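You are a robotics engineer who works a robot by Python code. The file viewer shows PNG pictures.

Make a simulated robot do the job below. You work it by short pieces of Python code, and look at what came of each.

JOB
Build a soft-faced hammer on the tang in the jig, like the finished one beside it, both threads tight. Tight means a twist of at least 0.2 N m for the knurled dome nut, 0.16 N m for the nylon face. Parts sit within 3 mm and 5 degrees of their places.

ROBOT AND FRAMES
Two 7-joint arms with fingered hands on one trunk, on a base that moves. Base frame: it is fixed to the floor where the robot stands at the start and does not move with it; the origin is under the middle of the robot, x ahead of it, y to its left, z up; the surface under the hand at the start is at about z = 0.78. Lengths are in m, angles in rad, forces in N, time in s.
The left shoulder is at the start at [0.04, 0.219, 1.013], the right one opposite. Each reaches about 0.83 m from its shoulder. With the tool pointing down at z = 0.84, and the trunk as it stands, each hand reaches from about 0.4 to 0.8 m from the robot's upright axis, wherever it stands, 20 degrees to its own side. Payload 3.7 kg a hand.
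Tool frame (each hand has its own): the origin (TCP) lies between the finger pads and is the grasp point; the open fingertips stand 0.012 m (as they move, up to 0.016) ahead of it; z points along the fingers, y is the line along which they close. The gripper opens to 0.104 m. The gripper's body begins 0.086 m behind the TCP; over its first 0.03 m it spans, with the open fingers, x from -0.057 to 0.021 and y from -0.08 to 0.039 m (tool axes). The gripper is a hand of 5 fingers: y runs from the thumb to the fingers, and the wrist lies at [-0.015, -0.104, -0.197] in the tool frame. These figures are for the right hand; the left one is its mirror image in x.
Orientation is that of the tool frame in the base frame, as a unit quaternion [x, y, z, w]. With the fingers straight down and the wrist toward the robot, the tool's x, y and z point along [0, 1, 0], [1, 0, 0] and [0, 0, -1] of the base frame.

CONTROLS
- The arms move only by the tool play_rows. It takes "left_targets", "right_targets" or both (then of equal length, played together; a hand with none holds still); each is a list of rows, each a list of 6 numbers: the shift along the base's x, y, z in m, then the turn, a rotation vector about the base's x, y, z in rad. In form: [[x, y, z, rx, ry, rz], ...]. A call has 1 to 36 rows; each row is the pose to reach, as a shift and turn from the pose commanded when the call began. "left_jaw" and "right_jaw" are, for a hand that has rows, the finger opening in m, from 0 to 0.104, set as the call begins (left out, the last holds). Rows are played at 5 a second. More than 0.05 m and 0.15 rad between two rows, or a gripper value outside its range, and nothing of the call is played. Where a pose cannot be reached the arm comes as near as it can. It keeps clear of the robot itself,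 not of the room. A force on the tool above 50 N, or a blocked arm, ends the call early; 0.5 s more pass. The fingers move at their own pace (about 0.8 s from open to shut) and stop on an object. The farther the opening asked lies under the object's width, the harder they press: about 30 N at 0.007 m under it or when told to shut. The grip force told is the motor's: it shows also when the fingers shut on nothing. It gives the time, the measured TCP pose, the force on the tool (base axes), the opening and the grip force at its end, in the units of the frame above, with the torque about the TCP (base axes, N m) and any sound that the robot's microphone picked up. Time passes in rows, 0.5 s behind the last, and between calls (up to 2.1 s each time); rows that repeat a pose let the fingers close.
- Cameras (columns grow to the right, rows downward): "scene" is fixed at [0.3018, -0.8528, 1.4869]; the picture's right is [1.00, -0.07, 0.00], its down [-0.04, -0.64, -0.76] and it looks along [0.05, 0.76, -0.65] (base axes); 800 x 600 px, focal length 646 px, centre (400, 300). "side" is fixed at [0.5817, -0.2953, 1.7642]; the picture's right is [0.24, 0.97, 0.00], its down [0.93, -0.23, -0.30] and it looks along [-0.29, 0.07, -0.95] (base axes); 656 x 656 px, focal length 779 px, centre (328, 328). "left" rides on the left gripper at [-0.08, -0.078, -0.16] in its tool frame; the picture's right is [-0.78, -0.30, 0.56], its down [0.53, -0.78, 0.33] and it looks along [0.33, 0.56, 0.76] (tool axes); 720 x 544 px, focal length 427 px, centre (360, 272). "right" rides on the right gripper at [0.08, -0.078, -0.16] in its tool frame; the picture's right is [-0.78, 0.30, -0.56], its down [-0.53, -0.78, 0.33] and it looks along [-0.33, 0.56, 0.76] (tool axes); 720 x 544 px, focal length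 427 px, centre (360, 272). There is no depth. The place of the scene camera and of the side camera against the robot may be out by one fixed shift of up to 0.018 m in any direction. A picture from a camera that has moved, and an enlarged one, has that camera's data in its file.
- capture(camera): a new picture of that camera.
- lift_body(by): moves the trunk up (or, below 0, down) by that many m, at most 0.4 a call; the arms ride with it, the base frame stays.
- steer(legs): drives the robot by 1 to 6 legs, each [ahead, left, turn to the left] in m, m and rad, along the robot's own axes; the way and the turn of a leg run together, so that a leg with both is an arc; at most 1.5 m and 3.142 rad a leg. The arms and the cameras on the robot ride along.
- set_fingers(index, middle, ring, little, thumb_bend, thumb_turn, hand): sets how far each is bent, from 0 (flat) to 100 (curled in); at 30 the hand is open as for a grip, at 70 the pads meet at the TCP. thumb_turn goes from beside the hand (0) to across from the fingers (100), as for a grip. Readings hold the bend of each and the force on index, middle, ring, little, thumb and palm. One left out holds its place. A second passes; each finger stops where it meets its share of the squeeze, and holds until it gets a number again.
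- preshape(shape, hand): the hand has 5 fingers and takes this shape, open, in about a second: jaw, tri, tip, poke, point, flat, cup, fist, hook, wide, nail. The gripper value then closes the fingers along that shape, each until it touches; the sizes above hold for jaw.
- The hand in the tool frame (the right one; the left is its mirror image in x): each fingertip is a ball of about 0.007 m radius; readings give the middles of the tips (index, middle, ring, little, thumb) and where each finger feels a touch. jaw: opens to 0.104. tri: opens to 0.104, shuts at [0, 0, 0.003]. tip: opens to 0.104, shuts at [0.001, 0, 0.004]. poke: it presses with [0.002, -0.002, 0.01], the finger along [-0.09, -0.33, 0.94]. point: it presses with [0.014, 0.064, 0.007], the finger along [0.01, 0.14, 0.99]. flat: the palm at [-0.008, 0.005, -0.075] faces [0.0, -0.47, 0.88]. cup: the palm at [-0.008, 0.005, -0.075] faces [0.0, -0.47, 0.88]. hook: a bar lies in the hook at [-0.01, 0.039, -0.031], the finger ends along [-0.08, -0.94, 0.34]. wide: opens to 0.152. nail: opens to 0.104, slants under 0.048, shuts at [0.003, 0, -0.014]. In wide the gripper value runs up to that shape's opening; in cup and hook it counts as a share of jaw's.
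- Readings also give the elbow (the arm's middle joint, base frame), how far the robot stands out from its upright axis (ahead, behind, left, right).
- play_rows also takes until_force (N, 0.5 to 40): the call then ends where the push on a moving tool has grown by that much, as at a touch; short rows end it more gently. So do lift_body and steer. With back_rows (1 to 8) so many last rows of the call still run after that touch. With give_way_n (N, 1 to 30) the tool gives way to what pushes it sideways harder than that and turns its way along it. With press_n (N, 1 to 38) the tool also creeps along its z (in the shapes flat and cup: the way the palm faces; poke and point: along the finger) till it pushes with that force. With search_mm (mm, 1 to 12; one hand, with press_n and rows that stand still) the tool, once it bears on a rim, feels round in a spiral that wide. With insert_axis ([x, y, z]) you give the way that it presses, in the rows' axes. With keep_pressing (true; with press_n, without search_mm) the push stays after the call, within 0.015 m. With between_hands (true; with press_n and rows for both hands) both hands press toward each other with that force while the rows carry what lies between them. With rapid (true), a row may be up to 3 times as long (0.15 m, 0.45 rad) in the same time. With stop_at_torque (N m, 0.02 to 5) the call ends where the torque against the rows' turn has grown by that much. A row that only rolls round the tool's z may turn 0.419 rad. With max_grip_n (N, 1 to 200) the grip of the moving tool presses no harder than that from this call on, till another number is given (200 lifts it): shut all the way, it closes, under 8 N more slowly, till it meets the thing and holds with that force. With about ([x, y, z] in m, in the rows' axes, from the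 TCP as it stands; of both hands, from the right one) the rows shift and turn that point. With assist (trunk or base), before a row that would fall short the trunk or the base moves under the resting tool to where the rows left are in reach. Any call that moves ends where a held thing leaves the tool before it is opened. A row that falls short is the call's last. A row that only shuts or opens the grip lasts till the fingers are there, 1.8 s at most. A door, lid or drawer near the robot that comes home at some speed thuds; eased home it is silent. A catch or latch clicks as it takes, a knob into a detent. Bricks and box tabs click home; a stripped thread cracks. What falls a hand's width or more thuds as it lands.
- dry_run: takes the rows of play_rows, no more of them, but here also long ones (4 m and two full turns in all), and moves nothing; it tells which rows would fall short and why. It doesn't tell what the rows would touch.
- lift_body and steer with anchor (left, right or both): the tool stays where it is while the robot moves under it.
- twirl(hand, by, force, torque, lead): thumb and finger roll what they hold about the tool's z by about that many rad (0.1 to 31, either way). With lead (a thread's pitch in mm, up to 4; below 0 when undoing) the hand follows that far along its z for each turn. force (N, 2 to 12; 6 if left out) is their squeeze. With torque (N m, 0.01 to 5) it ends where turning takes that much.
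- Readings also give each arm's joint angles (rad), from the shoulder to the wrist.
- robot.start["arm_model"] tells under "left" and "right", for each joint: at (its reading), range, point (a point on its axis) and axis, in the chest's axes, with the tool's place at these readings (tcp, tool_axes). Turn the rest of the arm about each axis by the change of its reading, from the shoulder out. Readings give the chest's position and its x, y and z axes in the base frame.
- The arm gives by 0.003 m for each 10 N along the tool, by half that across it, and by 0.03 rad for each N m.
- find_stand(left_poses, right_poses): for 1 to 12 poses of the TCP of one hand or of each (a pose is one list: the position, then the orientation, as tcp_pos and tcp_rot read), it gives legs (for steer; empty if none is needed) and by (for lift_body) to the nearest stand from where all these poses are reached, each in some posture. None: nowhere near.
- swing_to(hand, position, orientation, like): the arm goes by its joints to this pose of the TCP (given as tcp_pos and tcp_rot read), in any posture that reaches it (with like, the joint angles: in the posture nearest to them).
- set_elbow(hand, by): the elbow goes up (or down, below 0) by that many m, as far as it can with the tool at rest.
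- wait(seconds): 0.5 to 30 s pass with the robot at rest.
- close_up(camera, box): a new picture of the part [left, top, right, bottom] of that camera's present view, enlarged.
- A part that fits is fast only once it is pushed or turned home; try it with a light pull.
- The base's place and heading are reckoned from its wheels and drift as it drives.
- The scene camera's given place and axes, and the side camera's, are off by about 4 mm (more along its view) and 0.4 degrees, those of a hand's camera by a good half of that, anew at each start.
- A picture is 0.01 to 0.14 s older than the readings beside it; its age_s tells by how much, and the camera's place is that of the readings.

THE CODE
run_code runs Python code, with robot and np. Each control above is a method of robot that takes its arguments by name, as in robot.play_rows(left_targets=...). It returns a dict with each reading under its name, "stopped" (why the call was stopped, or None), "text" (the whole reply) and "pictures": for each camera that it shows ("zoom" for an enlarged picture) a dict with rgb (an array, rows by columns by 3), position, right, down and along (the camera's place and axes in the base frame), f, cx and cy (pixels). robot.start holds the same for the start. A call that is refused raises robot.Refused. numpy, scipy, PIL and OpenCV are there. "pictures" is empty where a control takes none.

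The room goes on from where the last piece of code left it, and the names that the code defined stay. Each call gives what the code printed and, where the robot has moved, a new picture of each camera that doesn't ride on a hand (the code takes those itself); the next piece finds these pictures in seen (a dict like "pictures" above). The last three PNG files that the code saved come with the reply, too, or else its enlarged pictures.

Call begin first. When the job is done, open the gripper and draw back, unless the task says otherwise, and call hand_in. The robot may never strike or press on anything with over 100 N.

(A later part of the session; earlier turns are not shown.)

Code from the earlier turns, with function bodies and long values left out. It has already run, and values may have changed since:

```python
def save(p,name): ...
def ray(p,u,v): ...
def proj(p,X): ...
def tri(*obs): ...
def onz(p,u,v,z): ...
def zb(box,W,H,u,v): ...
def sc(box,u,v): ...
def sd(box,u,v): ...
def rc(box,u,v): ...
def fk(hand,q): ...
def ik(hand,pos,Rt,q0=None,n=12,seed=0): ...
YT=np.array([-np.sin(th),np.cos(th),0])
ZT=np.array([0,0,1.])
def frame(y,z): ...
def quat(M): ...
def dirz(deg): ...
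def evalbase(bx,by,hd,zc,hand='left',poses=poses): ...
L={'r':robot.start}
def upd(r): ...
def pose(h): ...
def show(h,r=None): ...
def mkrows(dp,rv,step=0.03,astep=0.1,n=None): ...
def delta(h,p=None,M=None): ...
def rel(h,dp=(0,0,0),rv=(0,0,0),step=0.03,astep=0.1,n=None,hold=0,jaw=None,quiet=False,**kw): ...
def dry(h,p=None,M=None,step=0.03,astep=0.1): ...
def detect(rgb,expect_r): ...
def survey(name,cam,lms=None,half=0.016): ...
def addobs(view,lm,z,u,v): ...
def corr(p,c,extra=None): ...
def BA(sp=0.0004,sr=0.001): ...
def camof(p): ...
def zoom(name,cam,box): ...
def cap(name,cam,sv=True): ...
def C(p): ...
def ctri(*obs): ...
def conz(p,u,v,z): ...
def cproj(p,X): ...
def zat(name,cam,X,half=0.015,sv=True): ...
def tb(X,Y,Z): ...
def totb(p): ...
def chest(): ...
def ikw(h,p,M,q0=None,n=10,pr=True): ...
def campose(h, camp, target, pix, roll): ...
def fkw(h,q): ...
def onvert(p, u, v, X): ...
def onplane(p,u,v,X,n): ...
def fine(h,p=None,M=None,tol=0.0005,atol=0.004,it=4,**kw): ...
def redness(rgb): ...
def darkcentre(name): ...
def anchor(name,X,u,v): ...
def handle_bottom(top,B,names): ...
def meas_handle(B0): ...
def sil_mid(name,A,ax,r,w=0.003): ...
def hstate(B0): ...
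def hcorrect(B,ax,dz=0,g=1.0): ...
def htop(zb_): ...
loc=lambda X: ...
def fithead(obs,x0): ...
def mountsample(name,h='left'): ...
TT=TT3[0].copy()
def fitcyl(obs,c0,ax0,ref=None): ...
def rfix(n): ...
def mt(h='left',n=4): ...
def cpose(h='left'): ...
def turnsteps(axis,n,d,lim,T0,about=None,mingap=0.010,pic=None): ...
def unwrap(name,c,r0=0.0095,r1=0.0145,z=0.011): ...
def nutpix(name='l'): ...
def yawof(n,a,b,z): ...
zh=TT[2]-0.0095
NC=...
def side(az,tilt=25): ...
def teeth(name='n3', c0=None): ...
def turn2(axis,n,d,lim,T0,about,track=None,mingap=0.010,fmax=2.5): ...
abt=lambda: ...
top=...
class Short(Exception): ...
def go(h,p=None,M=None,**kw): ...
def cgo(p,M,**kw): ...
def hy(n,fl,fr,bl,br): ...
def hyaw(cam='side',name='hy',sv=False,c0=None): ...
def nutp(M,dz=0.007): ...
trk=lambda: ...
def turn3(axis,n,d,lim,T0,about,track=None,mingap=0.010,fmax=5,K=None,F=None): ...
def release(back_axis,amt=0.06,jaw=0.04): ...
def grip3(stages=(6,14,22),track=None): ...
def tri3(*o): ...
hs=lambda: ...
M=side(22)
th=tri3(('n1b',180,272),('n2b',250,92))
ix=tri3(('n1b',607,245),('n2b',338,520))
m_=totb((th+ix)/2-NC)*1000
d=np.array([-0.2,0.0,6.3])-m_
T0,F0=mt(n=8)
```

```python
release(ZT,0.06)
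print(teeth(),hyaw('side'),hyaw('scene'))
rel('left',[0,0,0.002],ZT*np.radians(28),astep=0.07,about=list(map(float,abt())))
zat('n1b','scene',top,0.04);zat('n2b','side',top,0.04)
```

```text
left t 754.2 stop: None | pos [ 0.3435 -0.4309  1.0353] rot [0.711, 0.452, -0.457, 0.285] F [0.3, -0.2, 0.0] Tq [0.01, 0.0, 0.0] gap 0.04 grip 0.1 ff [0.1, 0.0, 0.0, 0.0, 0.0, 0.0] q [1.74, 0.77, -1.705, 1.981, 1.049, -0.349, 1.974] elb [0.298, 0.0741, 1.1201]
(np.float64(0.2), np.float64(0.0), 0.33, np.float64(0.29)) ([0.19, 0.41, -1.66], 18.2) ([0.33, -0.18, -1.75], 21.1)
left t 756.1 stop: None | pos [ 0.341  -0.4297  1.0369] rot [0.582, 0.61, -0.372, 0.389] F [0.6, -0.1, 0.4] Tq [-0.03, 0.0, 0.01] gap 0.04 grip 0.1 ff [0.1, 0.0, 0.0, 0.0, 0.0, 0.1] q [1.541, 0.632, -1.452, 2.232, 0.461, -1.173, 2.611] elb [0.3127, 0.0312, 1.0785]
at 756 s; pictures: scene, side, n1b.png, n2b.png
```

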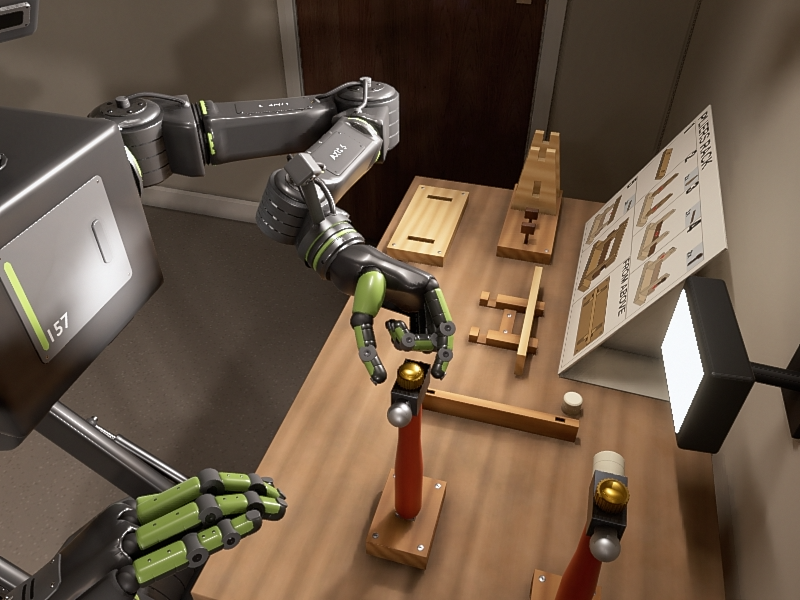

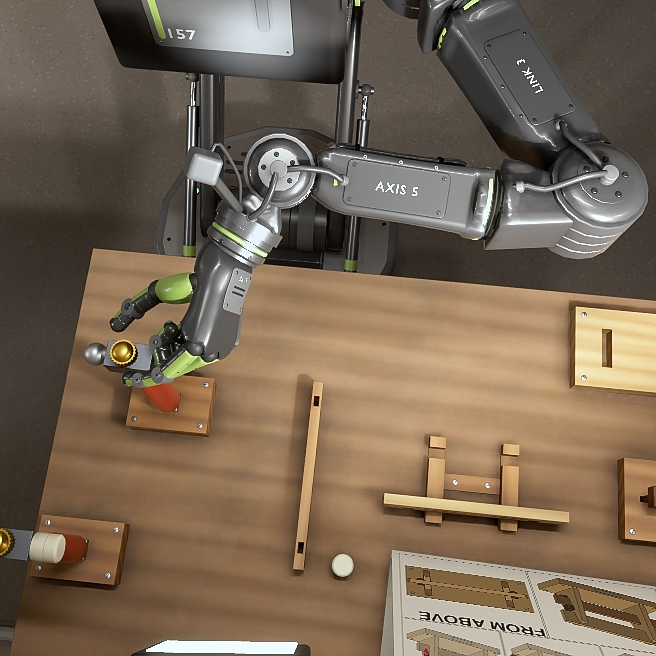

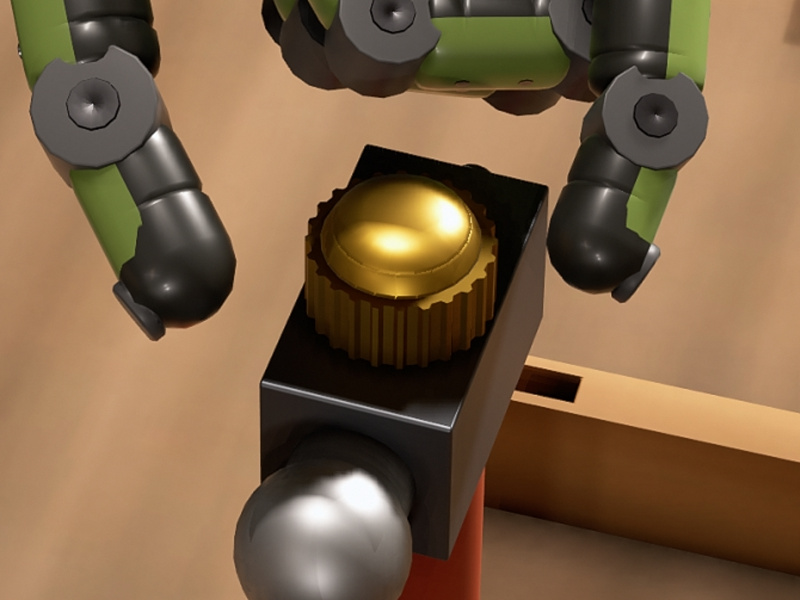

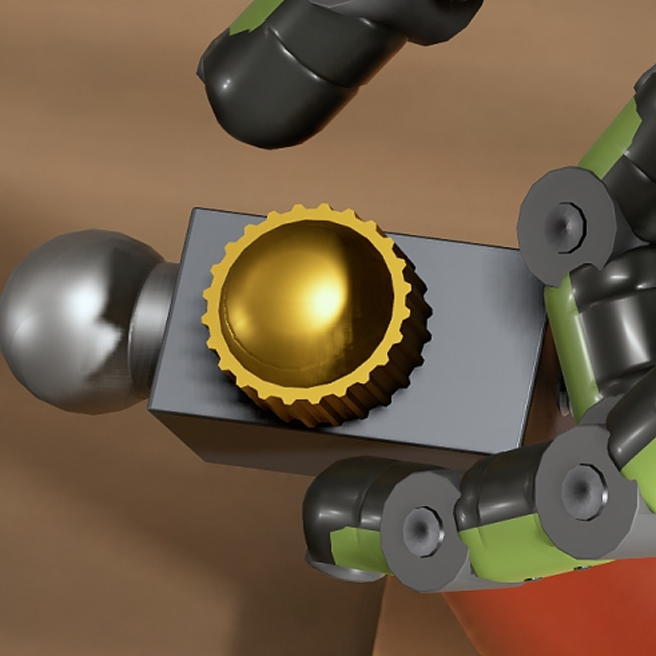

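```python
th=tri3(('n1b',176,268),('n2b',266,88));ix=tri3(('n1b',601,240),('n2b',360,514));m_=totb((th+ix)/2-NC)*1000
print(np.round(totb(th-NC)*1000,1),np.round(totb(ix-NC)*1000,1),np.round(m_,1))
d=np.array([0.2,0.2,6.1])-m_;print(d);assert np.abs(d).max()<5
rel('left',tb(*d)/1000,n=3,hold=1,until_force=2)
T0,F0=mt(n=10);print(T0,F0);T0=T0*0.5
if grip3((6,14,20),teeth): turn3(-ZT,9,0.06,0.27,T0,abt,trk)
zat('n1b','scene',top,0.04);zat('n2b','side',top,0.04)
```

```text
[-26.9 -10.7   8.3] [24.5 10.1  7.8] [-1.2 -0.3  8.1]
[ 1.415   0.4686 -1.977 ]
left t 757.1 stop: None | pos [ 0.3434 -0.4292  1.0336] rot [0.583, 0.609, -0.371, 0.389] F [0.4, -0.1, 0.2] Tq [-0.02, 0.0, 0.0] gap 0.04 grip 0.0 ff [0.0, 0.0, 0.1, 0.0, 0.0, 0.0] q [1.532, 0.635, -1.456, 2.227, 0.452, -1.164, 2.606] elb [0.3174, 0.0319, 1.0768]
[-0.001 -0.004 -0.002] [ 0.142 -0.039  0.12 ]
6 None [ 0.02  -0.028  0.011] [0.  0.2 0.9] 0.0206 [4.2, 0.0, 0.0, 0.0, 3.6, 0.0] [[-0.3, 16.0, 3.4], [-0.1, -19.5, 3.0]] (np.float64(0.2), np.float64(0.6), 0.35, np.float64(0.293))
14 None [-0.014 -0.043 -0.004] [ 0.1 -0.2  0.9] 0.0188 [6.8, 0.0, 0.0, 0.0, 6.5, 0.1] [[-0.3, 16.0, 3.4], [0.1, -19.0, 2.5]] (np.float64(0.4), np.float64(0.4), 0.43, np.float64(0.281))
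20 None [-0.02  -0.033 -0.024] [-0.1 -0.1  0.9] 0.0188 [9.3, 0.1, 0.0, 0.0, 8.9, 0.0] [[-0.3, 16.0, 3.4], [-0.4, -18.7, 2.9]] (np.float64(0.6), np.float64(0.6), 0.28, np.float64(0.291))
0 None twist 0.053 F [-0.5 -0.2 -0.1] 9.1 0.0188 9.3 8.8 tips [[-0.3, 16.0, 3.4], [-0.4, -18.7, 2.9]] ([0.6, 0.4, 0.04], -2.44, -2.03, [0.485, -1.058, 2.576])
1 None twist 0.057 F [-0.3  0.1 -0.1] 8.7 0.0188 8.9 8.1 tips [[0.1, 14.5, 3.9], [0.2, -19.4, 2.6]] ([1.0, 0.0, 14.96], -2.63, -2.19, [0.524, -0.967, 2.52])
2 None twist 0.024 F [-0.1  0.2  0.1] 8.7 0.0188 8.3 7.8 tips [[0.1, 14.5, 3.9], [-0.7, -18.0, 3.1]] ([0.4, -1.6, 0.24], -2.26, -1.83, [0.567, -0.864, 2.457])
3 None twist 0.048 F [0.  0.5 0.2] 9.3 0.0178 7.6 7.4 tips [[0.1, 14.5, 3.9], [-0.7, -18.0, 3.1]] ([0.4, -3.6, 0.66], -1.83, -1.52, [0.634, -0.77, 2.382])
4 None twist 0.041 F [-0.1  0.3 -0.8] 8.9 0.0182 8.2 7.9 tips [[0.1, 14.5, 3.9], [-0.3, -17.8, 2.7]] ([1.0, -3.2, 0.55], -1.33, -1.62, [0.707, -0.679, 2.302])
5 None twist 0.046 F [-0.1  0.4  0.6] 9.7 0.0146 6.1 7.6 tips [[-1.1, 10.2, 2.8], [0.6, -13.4, 1.9]] ([-3.2, -2.6, 2.28], 4.43, 1.66, [0.791, -0.576, 2.211])
6 None twist 0.010 F [0.4 0.7 3.1] 19.7 0.0122 16.0 16.2 tips [[-0.9, 10.0, 2.1], [-1.4, -13.3, 1.8]] ([0.2, -3.8, 3.3], -0.35, 1.1, [0.876, -0.466, 2.124])
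7 stopped in row 3 (left hand): the held thing left the tool; the commanded pose is now the measured one twist 0.125 F [0.2 0.5 1.8] 20.0 0.011 14.2 14.2 tips [[-2.3, 7.6, 1.9], [0.1, -13.5, 1.7]] ([-0.4, -3.8, 2.67], -1.52, 0.17, [1.019, -0.365, 1.998])
at 806 s; pictures: scene, side, n1b.png, n2b.png
```

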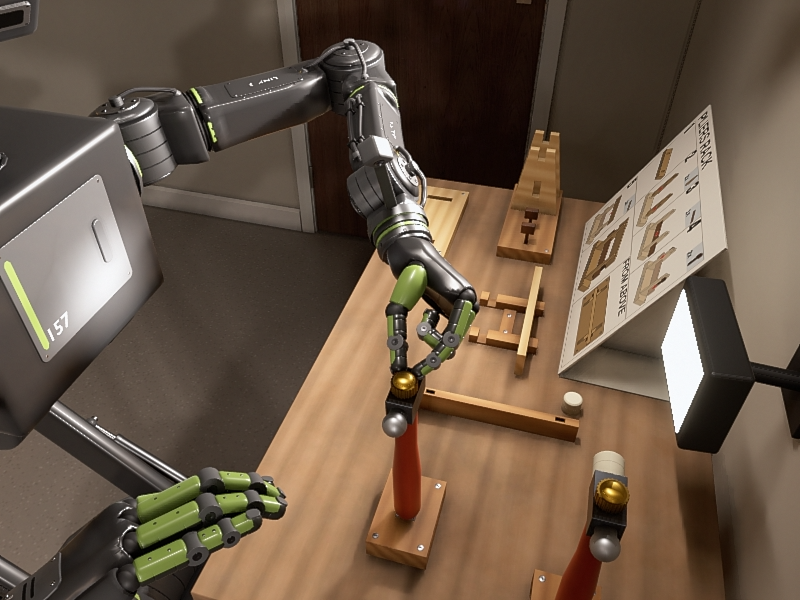

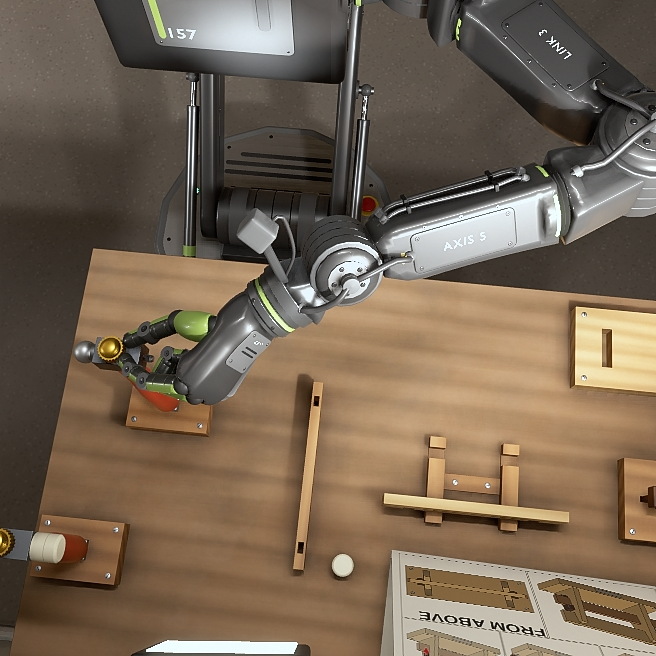

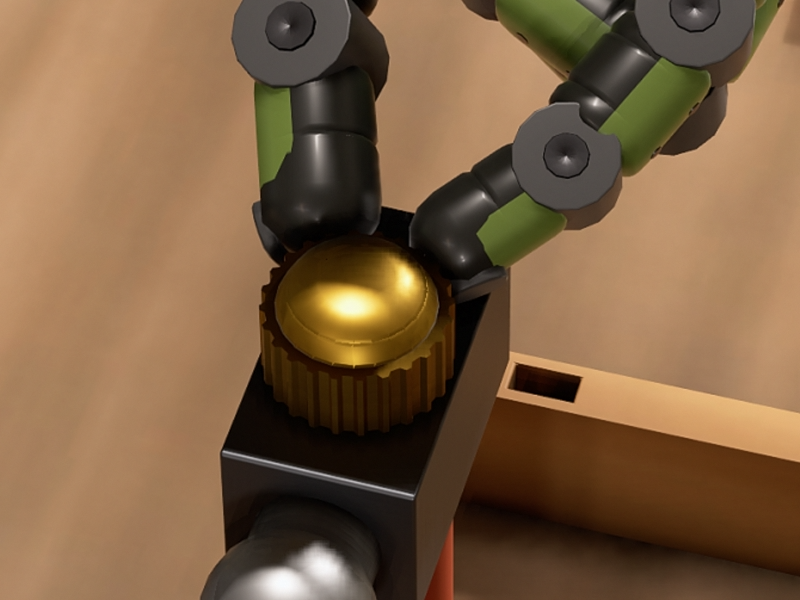

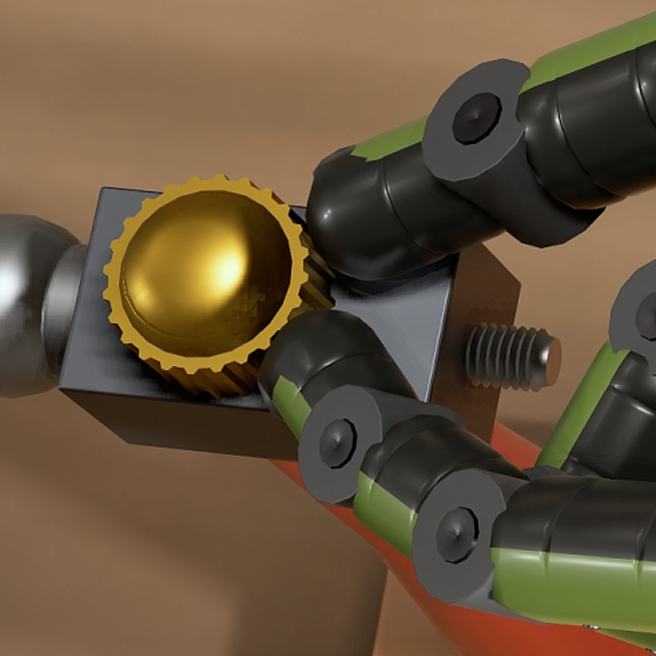

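```python
c=conz('n2b',205,273,zh+0.011);print(np.round(totb(c-NC)*1000,1))
for i in range(4):
    r=rel('left',tb(0.0003,0.003,0.0001),n=3,hold=1,quiet=True);Tq,F=mt(n=1)
    cc=np.array([NC[0],NC[1],zh])+tb(-1,-12+3*(i+1),0)/1000
    print(i,r['stopped'],np.round(totb(F),1),L['r']['left_finger_gap'],L['r']['left_finger forces'],hyaw('side',c0=cc))
    if np.linalg.norm(F)>4: break
zat('n1b','scene',top,0.04);zat('n2b','side',top,0.04);zat('base','scene',np.array([TT[0],TT[1],0.811])-YT*0.006,0.016)
```

```text
[ -2.2 -12.8  11. ]
0 None [-0.3 -0.5  2.8] 0.0106 [13.3, 0.1, 0.1, 0.0, 14.0, 0.0] ([-0.04, -1.13, -1.32], 9.1)
1 None [-0.3  0.3  2.5] 0.0106 [13.1, 0.0, 0.0, 0.0, 13.7, 0.1] ([-0.65, -1.89, -1.21], 9.1)
2 None [-0.1  0.1 -0.1] 0.0105 [12.5, 0.0, 0.0, 0.1, 13.2, 0.0] ([-0.19, -0.43, -2.52], 10.8)
3 None [0.3 0.1 2.7] 0.0108 [12.4, 0.1, 0.1, 0.0, 13.4, 0.1] ([0.21, -1.1, -2.88], 12.1)
at 827 s; pictures: scene, side, n1b.png, n2b.png, base.png
```

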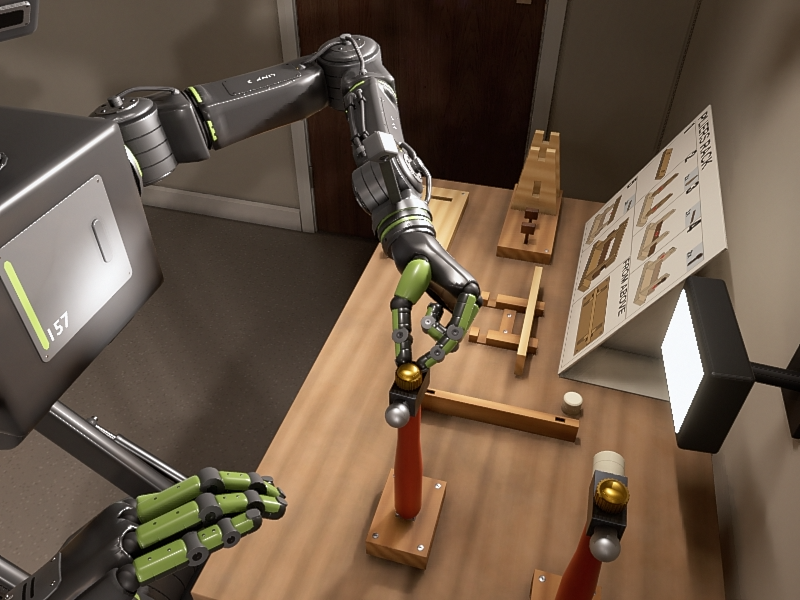

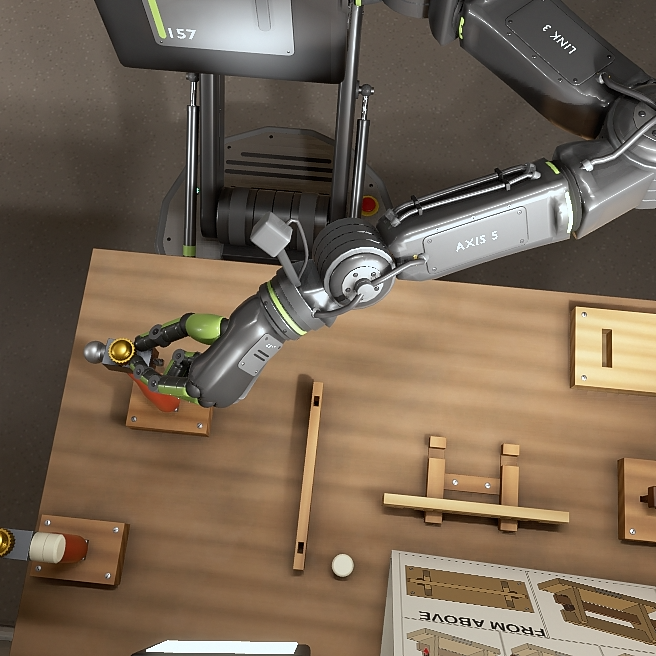

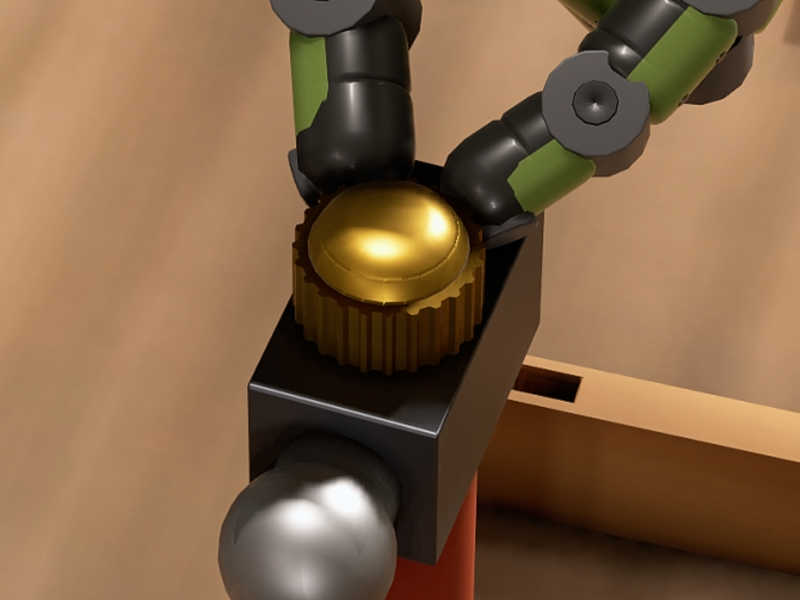

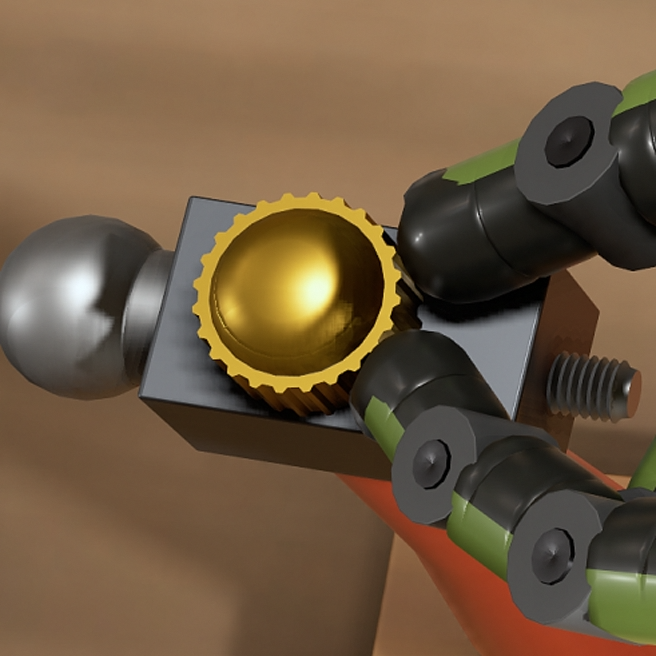

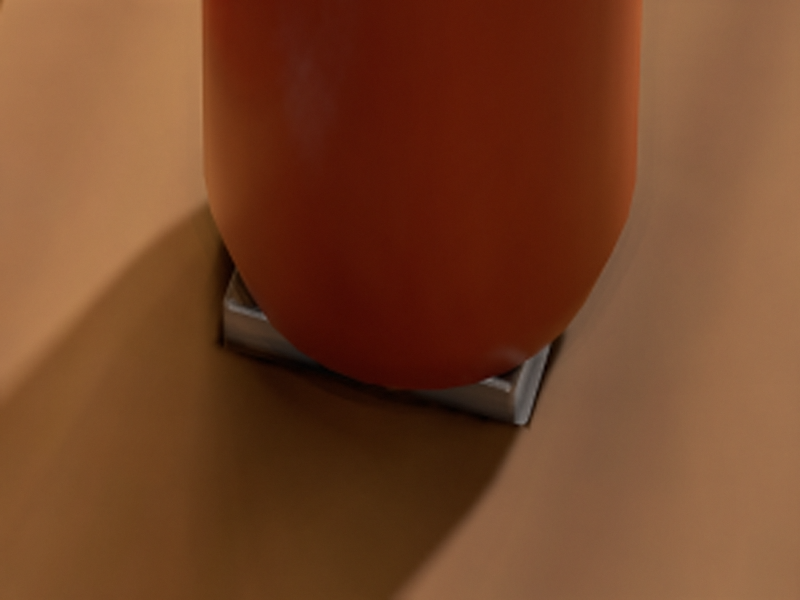

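```python
rel('left',tb(0,0.0005,0.0004),hold=4,n=1,jaw=0.0,max_grip_n=5,quiet=True)
rel('left',[0,0,0.001],hold=5,n=2,jaw=0.04)
print(teeth(),hyaw('side'),hyaw('scene'))
M=side(20)
cgo(nutp(M)-M[:,2]*0.012+[0,0,0.003],M,step=0.01,astep=0.07)
cgo(nutp(M)+[0,0,0.001],M,step=0.005,until_force=3)
zat('n1b','scene',top,0.04);zat('n2b','side',top,0.04)
```

```text
left t 832.2 stop: None | pos [ 0.3511 -0.4175  1.0381] rot [0.708, 0.453, -0.457, 0.29] F [-0.3, -1.1, 0.1] Tq [0.0, 0.0, 0.03] gap 0.0408 grip 0.0 ff [0.1, 0.1, 0.1, 0.0, 0.0, 0.0] q [1.754, 0.813, -1.723, 1.99, 1.094, -0.328, 1.93] elb [0.2946, 0.0866, 1.1235]
(np.float64(0.2), np.float64(0.0), 1.37, np.float64(0.286)) ([0.44, 0.25, -2.73], 19.8) ([0.56, 0.02, -2.83], 18.1)
left t 834.2 stop: None | pos [ 0.3437 -0.4221  1.0448] rot [0.595, 0.598, -0.38, 0.38] F [0.2, -0.4, -0.1] Tq [-0.04, -0.01, 0.02] gap 0.0408 grip 0.0 ff [0.0, 0.0, 0.0, 0.0, 0.0, 0.0] q [1.588, 0.688, -1.475, 2.234, 0.511, -1.082, 2.585] elb [0.3104, 0.0469, 1.0929]
  cerr [-1.5  0.8 -0.4] [ 0.0023 -0.0032 -0.0023]
left t 835.3 stop: None | pos [ 0.3412 -0.4327  1.0375] rot [0.599, 0.594, -0.379, 0.38] F [0.7, 0.1, -0.1] Tq [-0.02, 0.0, 0.0] gap 0.0408 grip 0.1 ff [0.1, 0.1, 0.0, 0.0, 0.0, 0.1] q [1.567, 0.654, -1.482, 2.215, 0.48, -1.086, 2.587] elb [0.316, 0.0354, 1.0852]
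  cerr [-0.4  1.4  0.4] [-0.0046  0.0048  0.0058]
at 835 s; pictures: scene, side, n1b.png, n2b.png
```

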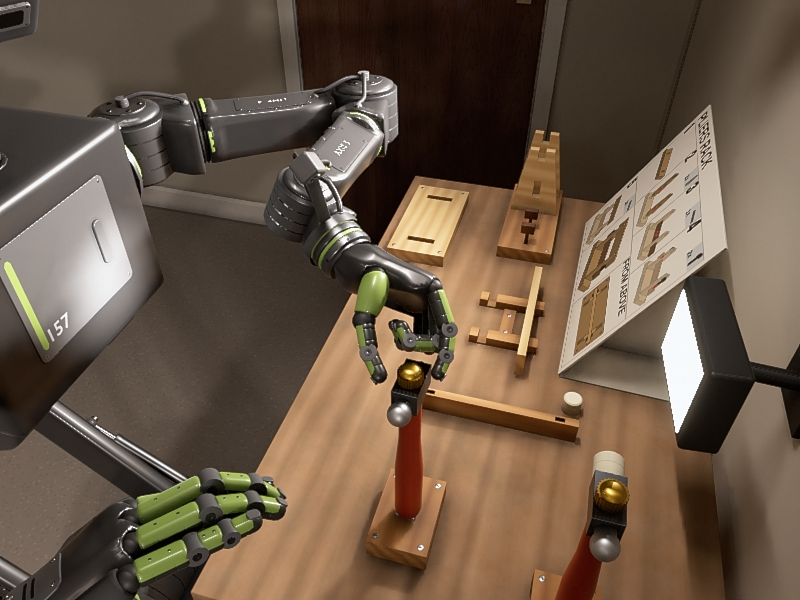

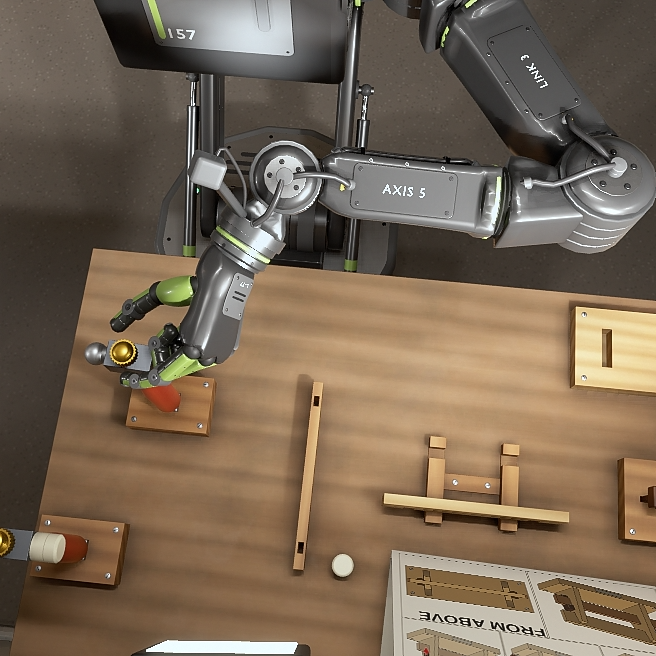

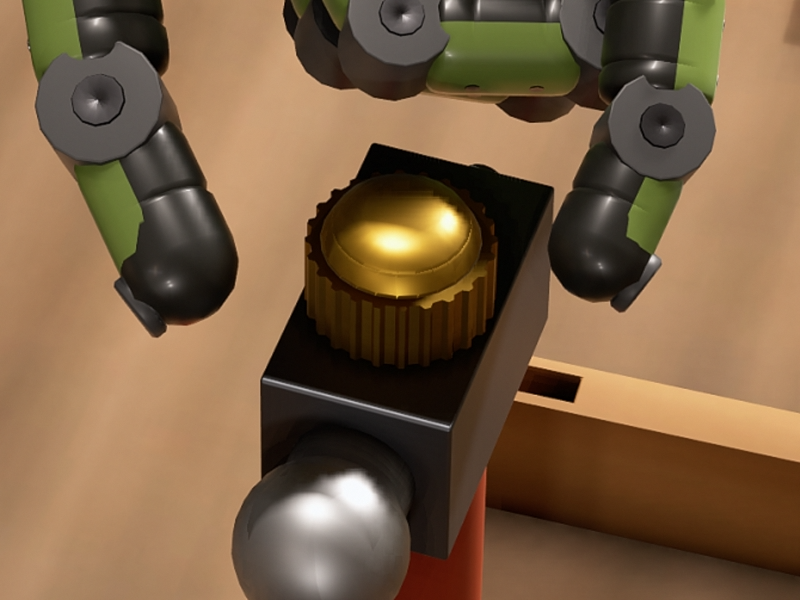

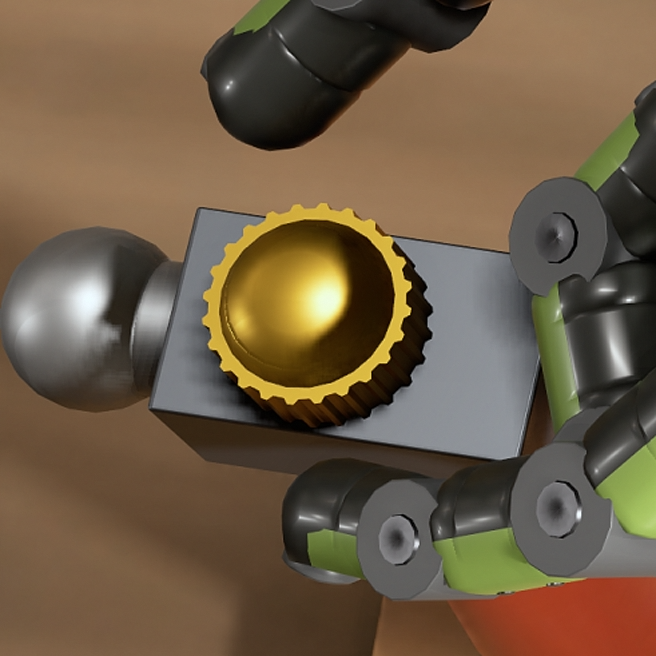

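```python
th=tri3(('n1b',179,266),('n2b',270,90));ix=tri3(('n1b',603,249),('n2b',338,518));m_=totb((th+ix)/2-NC)*1000
print(np.round(totb(th-NC)*1000,1),np.round(totb(ix-NC)*1000,1),np.round(m_,1))
d=np.array([0.4,-0.9,6.8])-m_;print(d);assert np.abs(d).max()<5
rel('left',tb(*d)/1000,n=3,hold=1,until_force=2)
T0,F0=mt(n=10);print(T0,F0);T0=T0*0.5
ok=grip3((6,14,21),teeth)
zat('n1b','scene',top,0.04);zat('n2b','side',top,0.04);zat('n3b','right',top,0.04)
```

```text
[-26.7 -10.2   8.2] [25.3  7.9  8.7] [-0.7 -1.2  8.5]
[ 1.0804  0.2504 -1.6546]
left t 836.3 stop: None | pos [ 0.3439 -0.4312  1.0346] rot [0.599, 0.595, -0.379, 0.38] F [-0.1, 0.0, -0.6] Tq [-0.03, -0.01, 0.03] gap 0.0408 grip 0.0 ff [0.0, 0.0, 0.1, 0.0, 0.0, 0.0] q [1.564, 0.658, -1.484, 2.213, 0.476, -1.082, 2.587] elb [0.3138, 0.0344, 1.0851]
[-0.003 -0.011 -0.014] [ 0.012 -0.101  0.041]
6 None [ 0.001 -0.005  0.047] [-0.4 -0.4 -0.2] 0.0226 [4.9, 0.0, 0.0, 0.0, 5.2, 0.1] [[0.1, 17.2, 2.5], [-0.1, -17.7, 2.4]] (np.float64(1.2), np.float64(0.8), 1.12, np.float64(0.261))
14 None [ 0.001 -0.02   0.037] [-0.7 -0.5 -0.1] 0.0204 [12.3, 0.0, 0.0, 0.0, 12.7, 0.1] [[-0.1, 16.9, 4.0], [-0.6, -17.0, 3.1]] (np.float64(1.2), np.float64(0.6), 0.96, np.float64(0.231))
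21 None [ 0.016 -0.02   0.067] [-0.3 -0.4  0.2] 0.0192 [19.3, 0.0, 0.1, 0.0, 19.7, 0.1] [[-0.1, 16.9, 4.0], [-0.4, -15.7, 3.0]] (np.float64(1.6), np.float64(0.8), 0.67, np.float64(0.225))
at 852 s; pictures: scene, side, n1b.png, n2b.png, n3b.png
```

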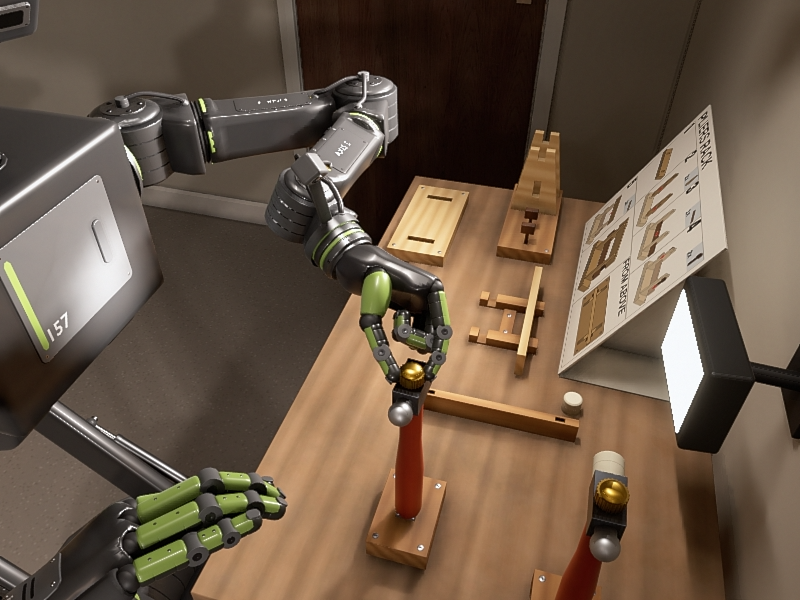

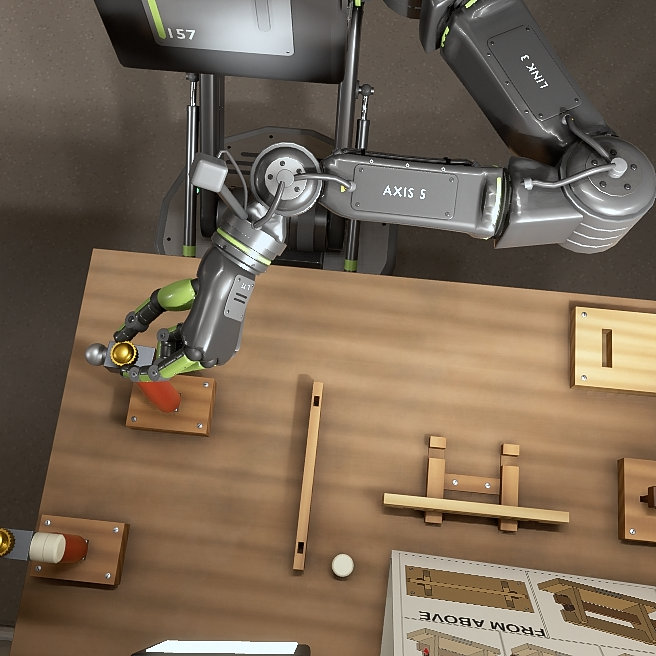

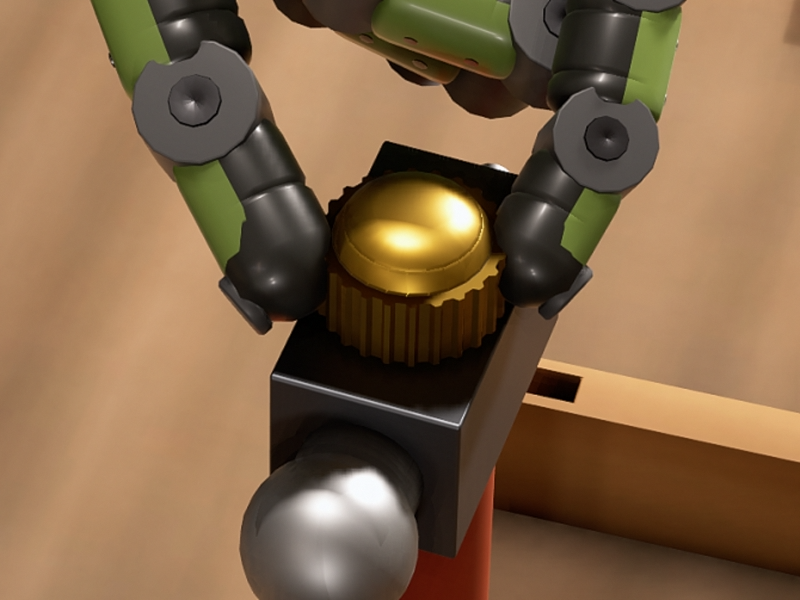

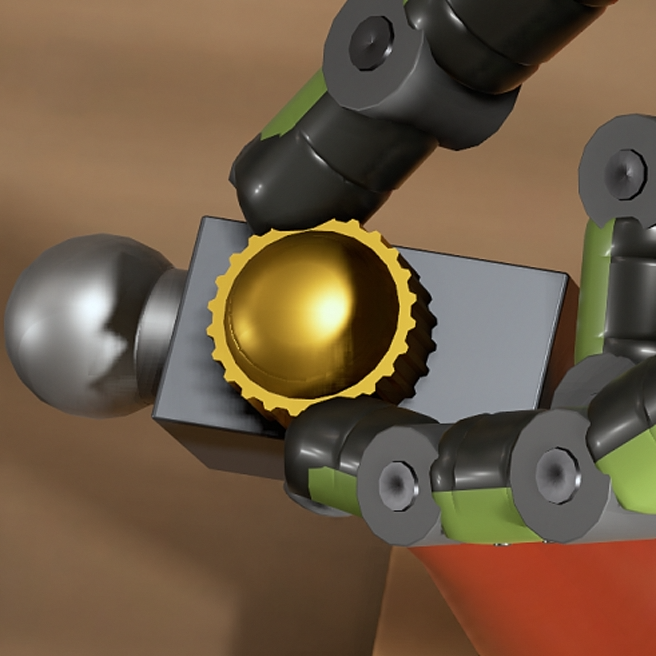

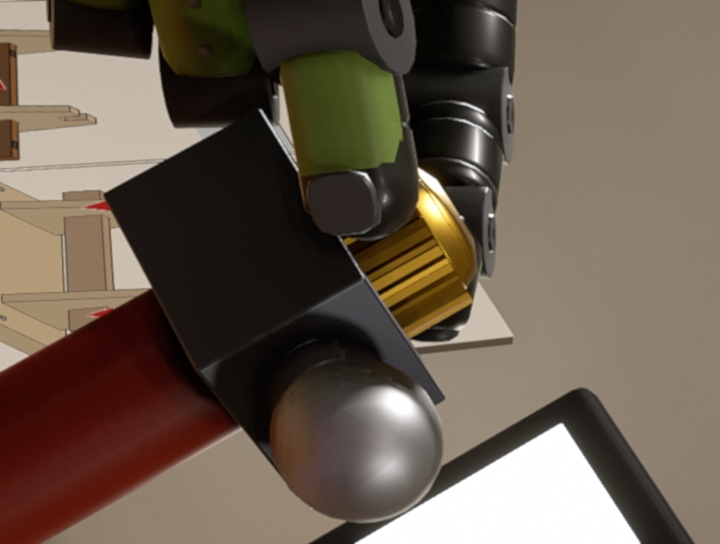

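```python
def tighten(n,lim=0.27,d=0.06,minf=14):
    for i in range(n):
        t,_=turn3(-ZT,1,d,lim,T0,abt,trk);c=teeth();r=L['r']
        if t>lim or abs(c[1])>2.4 or abs(c[0])>3 or min(r['left_finger forces'][0],r['left_finger forces'][4])<minf or r['left_finger_gap']<0.016: print('halt');break
rel('left',tb(-0.0008,-0.0003,0),n=1,hold=1,quiet=True)
tighten(9)
zat('n1b','scene',top,0.04);zat('n2b','side',top,0.04)
```

```text
0 None twist 0.151 F [-0.4  0.3  0.1] 21.2 0.0192 19.4 19.6 tips [[-1.0, 17.2, 3.5], [-0.2, -16.9, 3.4]] ([1.0, -0.6, 14.58], -4.39, -3.83, [0.506, -0.991, 2.539])
0 None twist 0.097 F [-1.2  2.2 -0. ] 21.4 0.0149 12.8 13.7 tips [[-2.9, 9.6, 2.5], [-1.0, -10.4, 1.0]] ([0.8, -3.2, 10.41], -1.02, -0.28, [0.546, -0.902, 2.48])
halt
at 859 s; pictures: scene, side, n1b.png, n2b.png
```

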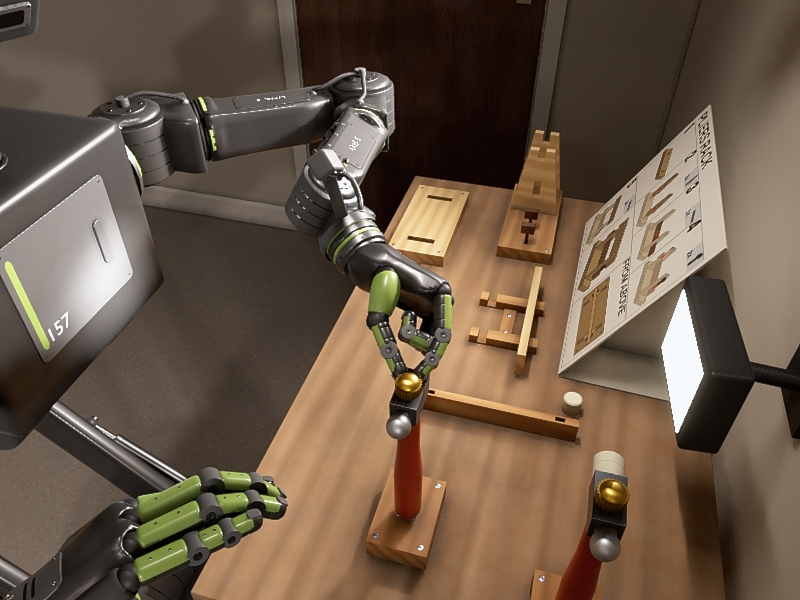

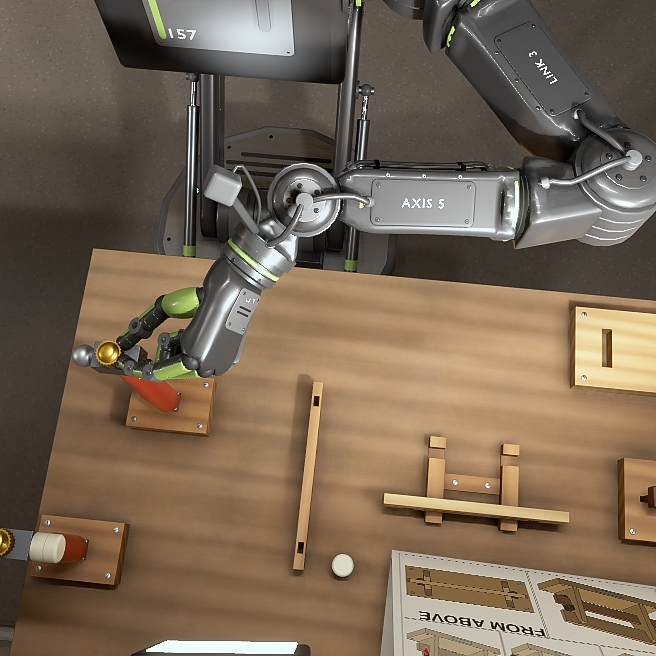

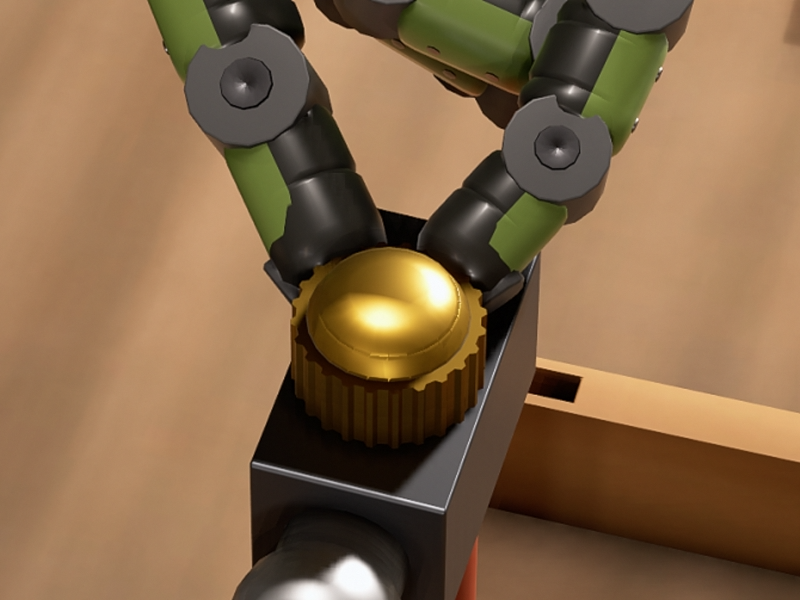

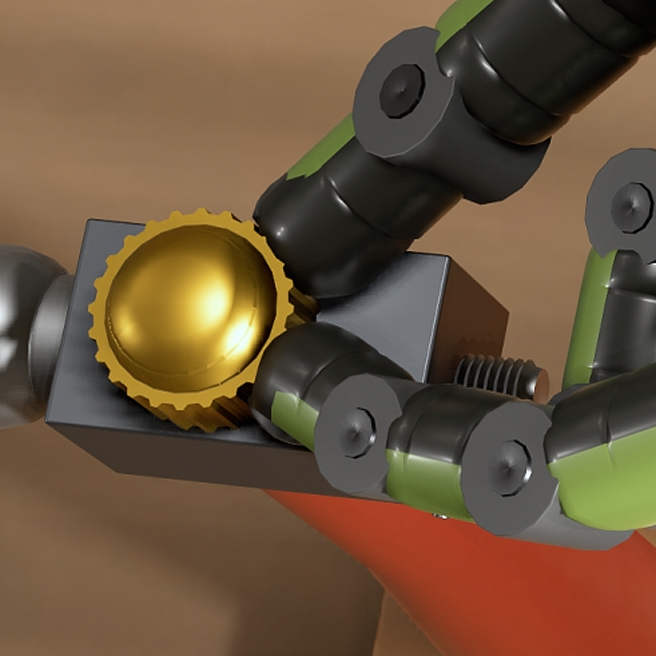

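```python
c=conz('n2b',191,309,zh+0.011);dd=totb(c-NC)*1000;print(np.round(dd,1))
for i in range(5):
    r=rel('left',tb(-(dd[0]-0.2)/5,-dd[1]/5,0.05)/1000,n=3,hold=1,quiet=True);Tq,F=mt(n=1)
    cc=np.array([NC[0],NC[1],zh])+tb(dd[0],dd[1],0)*(1-(i+1)/5)/1000
    print(i,r['stopped'],np.round(totb(F),1),L['r']['left_finger_gap'],L['r']['left_finger forces'],hyaw('side',c0=cc))
    if np.linalg.norm(F)>4.5: break
zat('n1b','scene',top,0.04);zat('n2b','side',top,0.04);zat('base','scene',np.array([TT[0],TT[1],0.811])-YT*0.006,0.016)
```

```text
[  2.4 -13.6  11. ]
0 None [-0.5  0.4 -1.9] 0.0145 [11.8, 0.1, 0.0, 0.1, 12.9, 0.0] ([0.29, -0.95, 1.07], 9.8)
1 None [-0.6  0.2  0. ] 0.0145 [11.7, 0.0, 0.1, 0.0, 12.9, 0.0] ([0.25, -1.18, 0.95], 10.4)
2 None [-0.5 -0.2 -0.6] 0.0145 [12.0, 0.1, 0.0, 0.0, 12.6, 0.0] ([0.66, -0.13, 0.12], 11.3)
3 None [-1. -0. -0.] 0.0144 [12.0, 0.1, 0.0, 0.1, 12.5, 0.0] ([0.48, -0.58, -0.46], 11.5)
4 None [-0.8 -0.7 -1.8] 0.0144 [11.8, 0.0, 0.0, 0.0, 12.0, 0.0] ([0.57, -1.27, -1.5], 11.6)
at 868 s; pictures: scene, side, n1b.png, n2b.png, base.png
```

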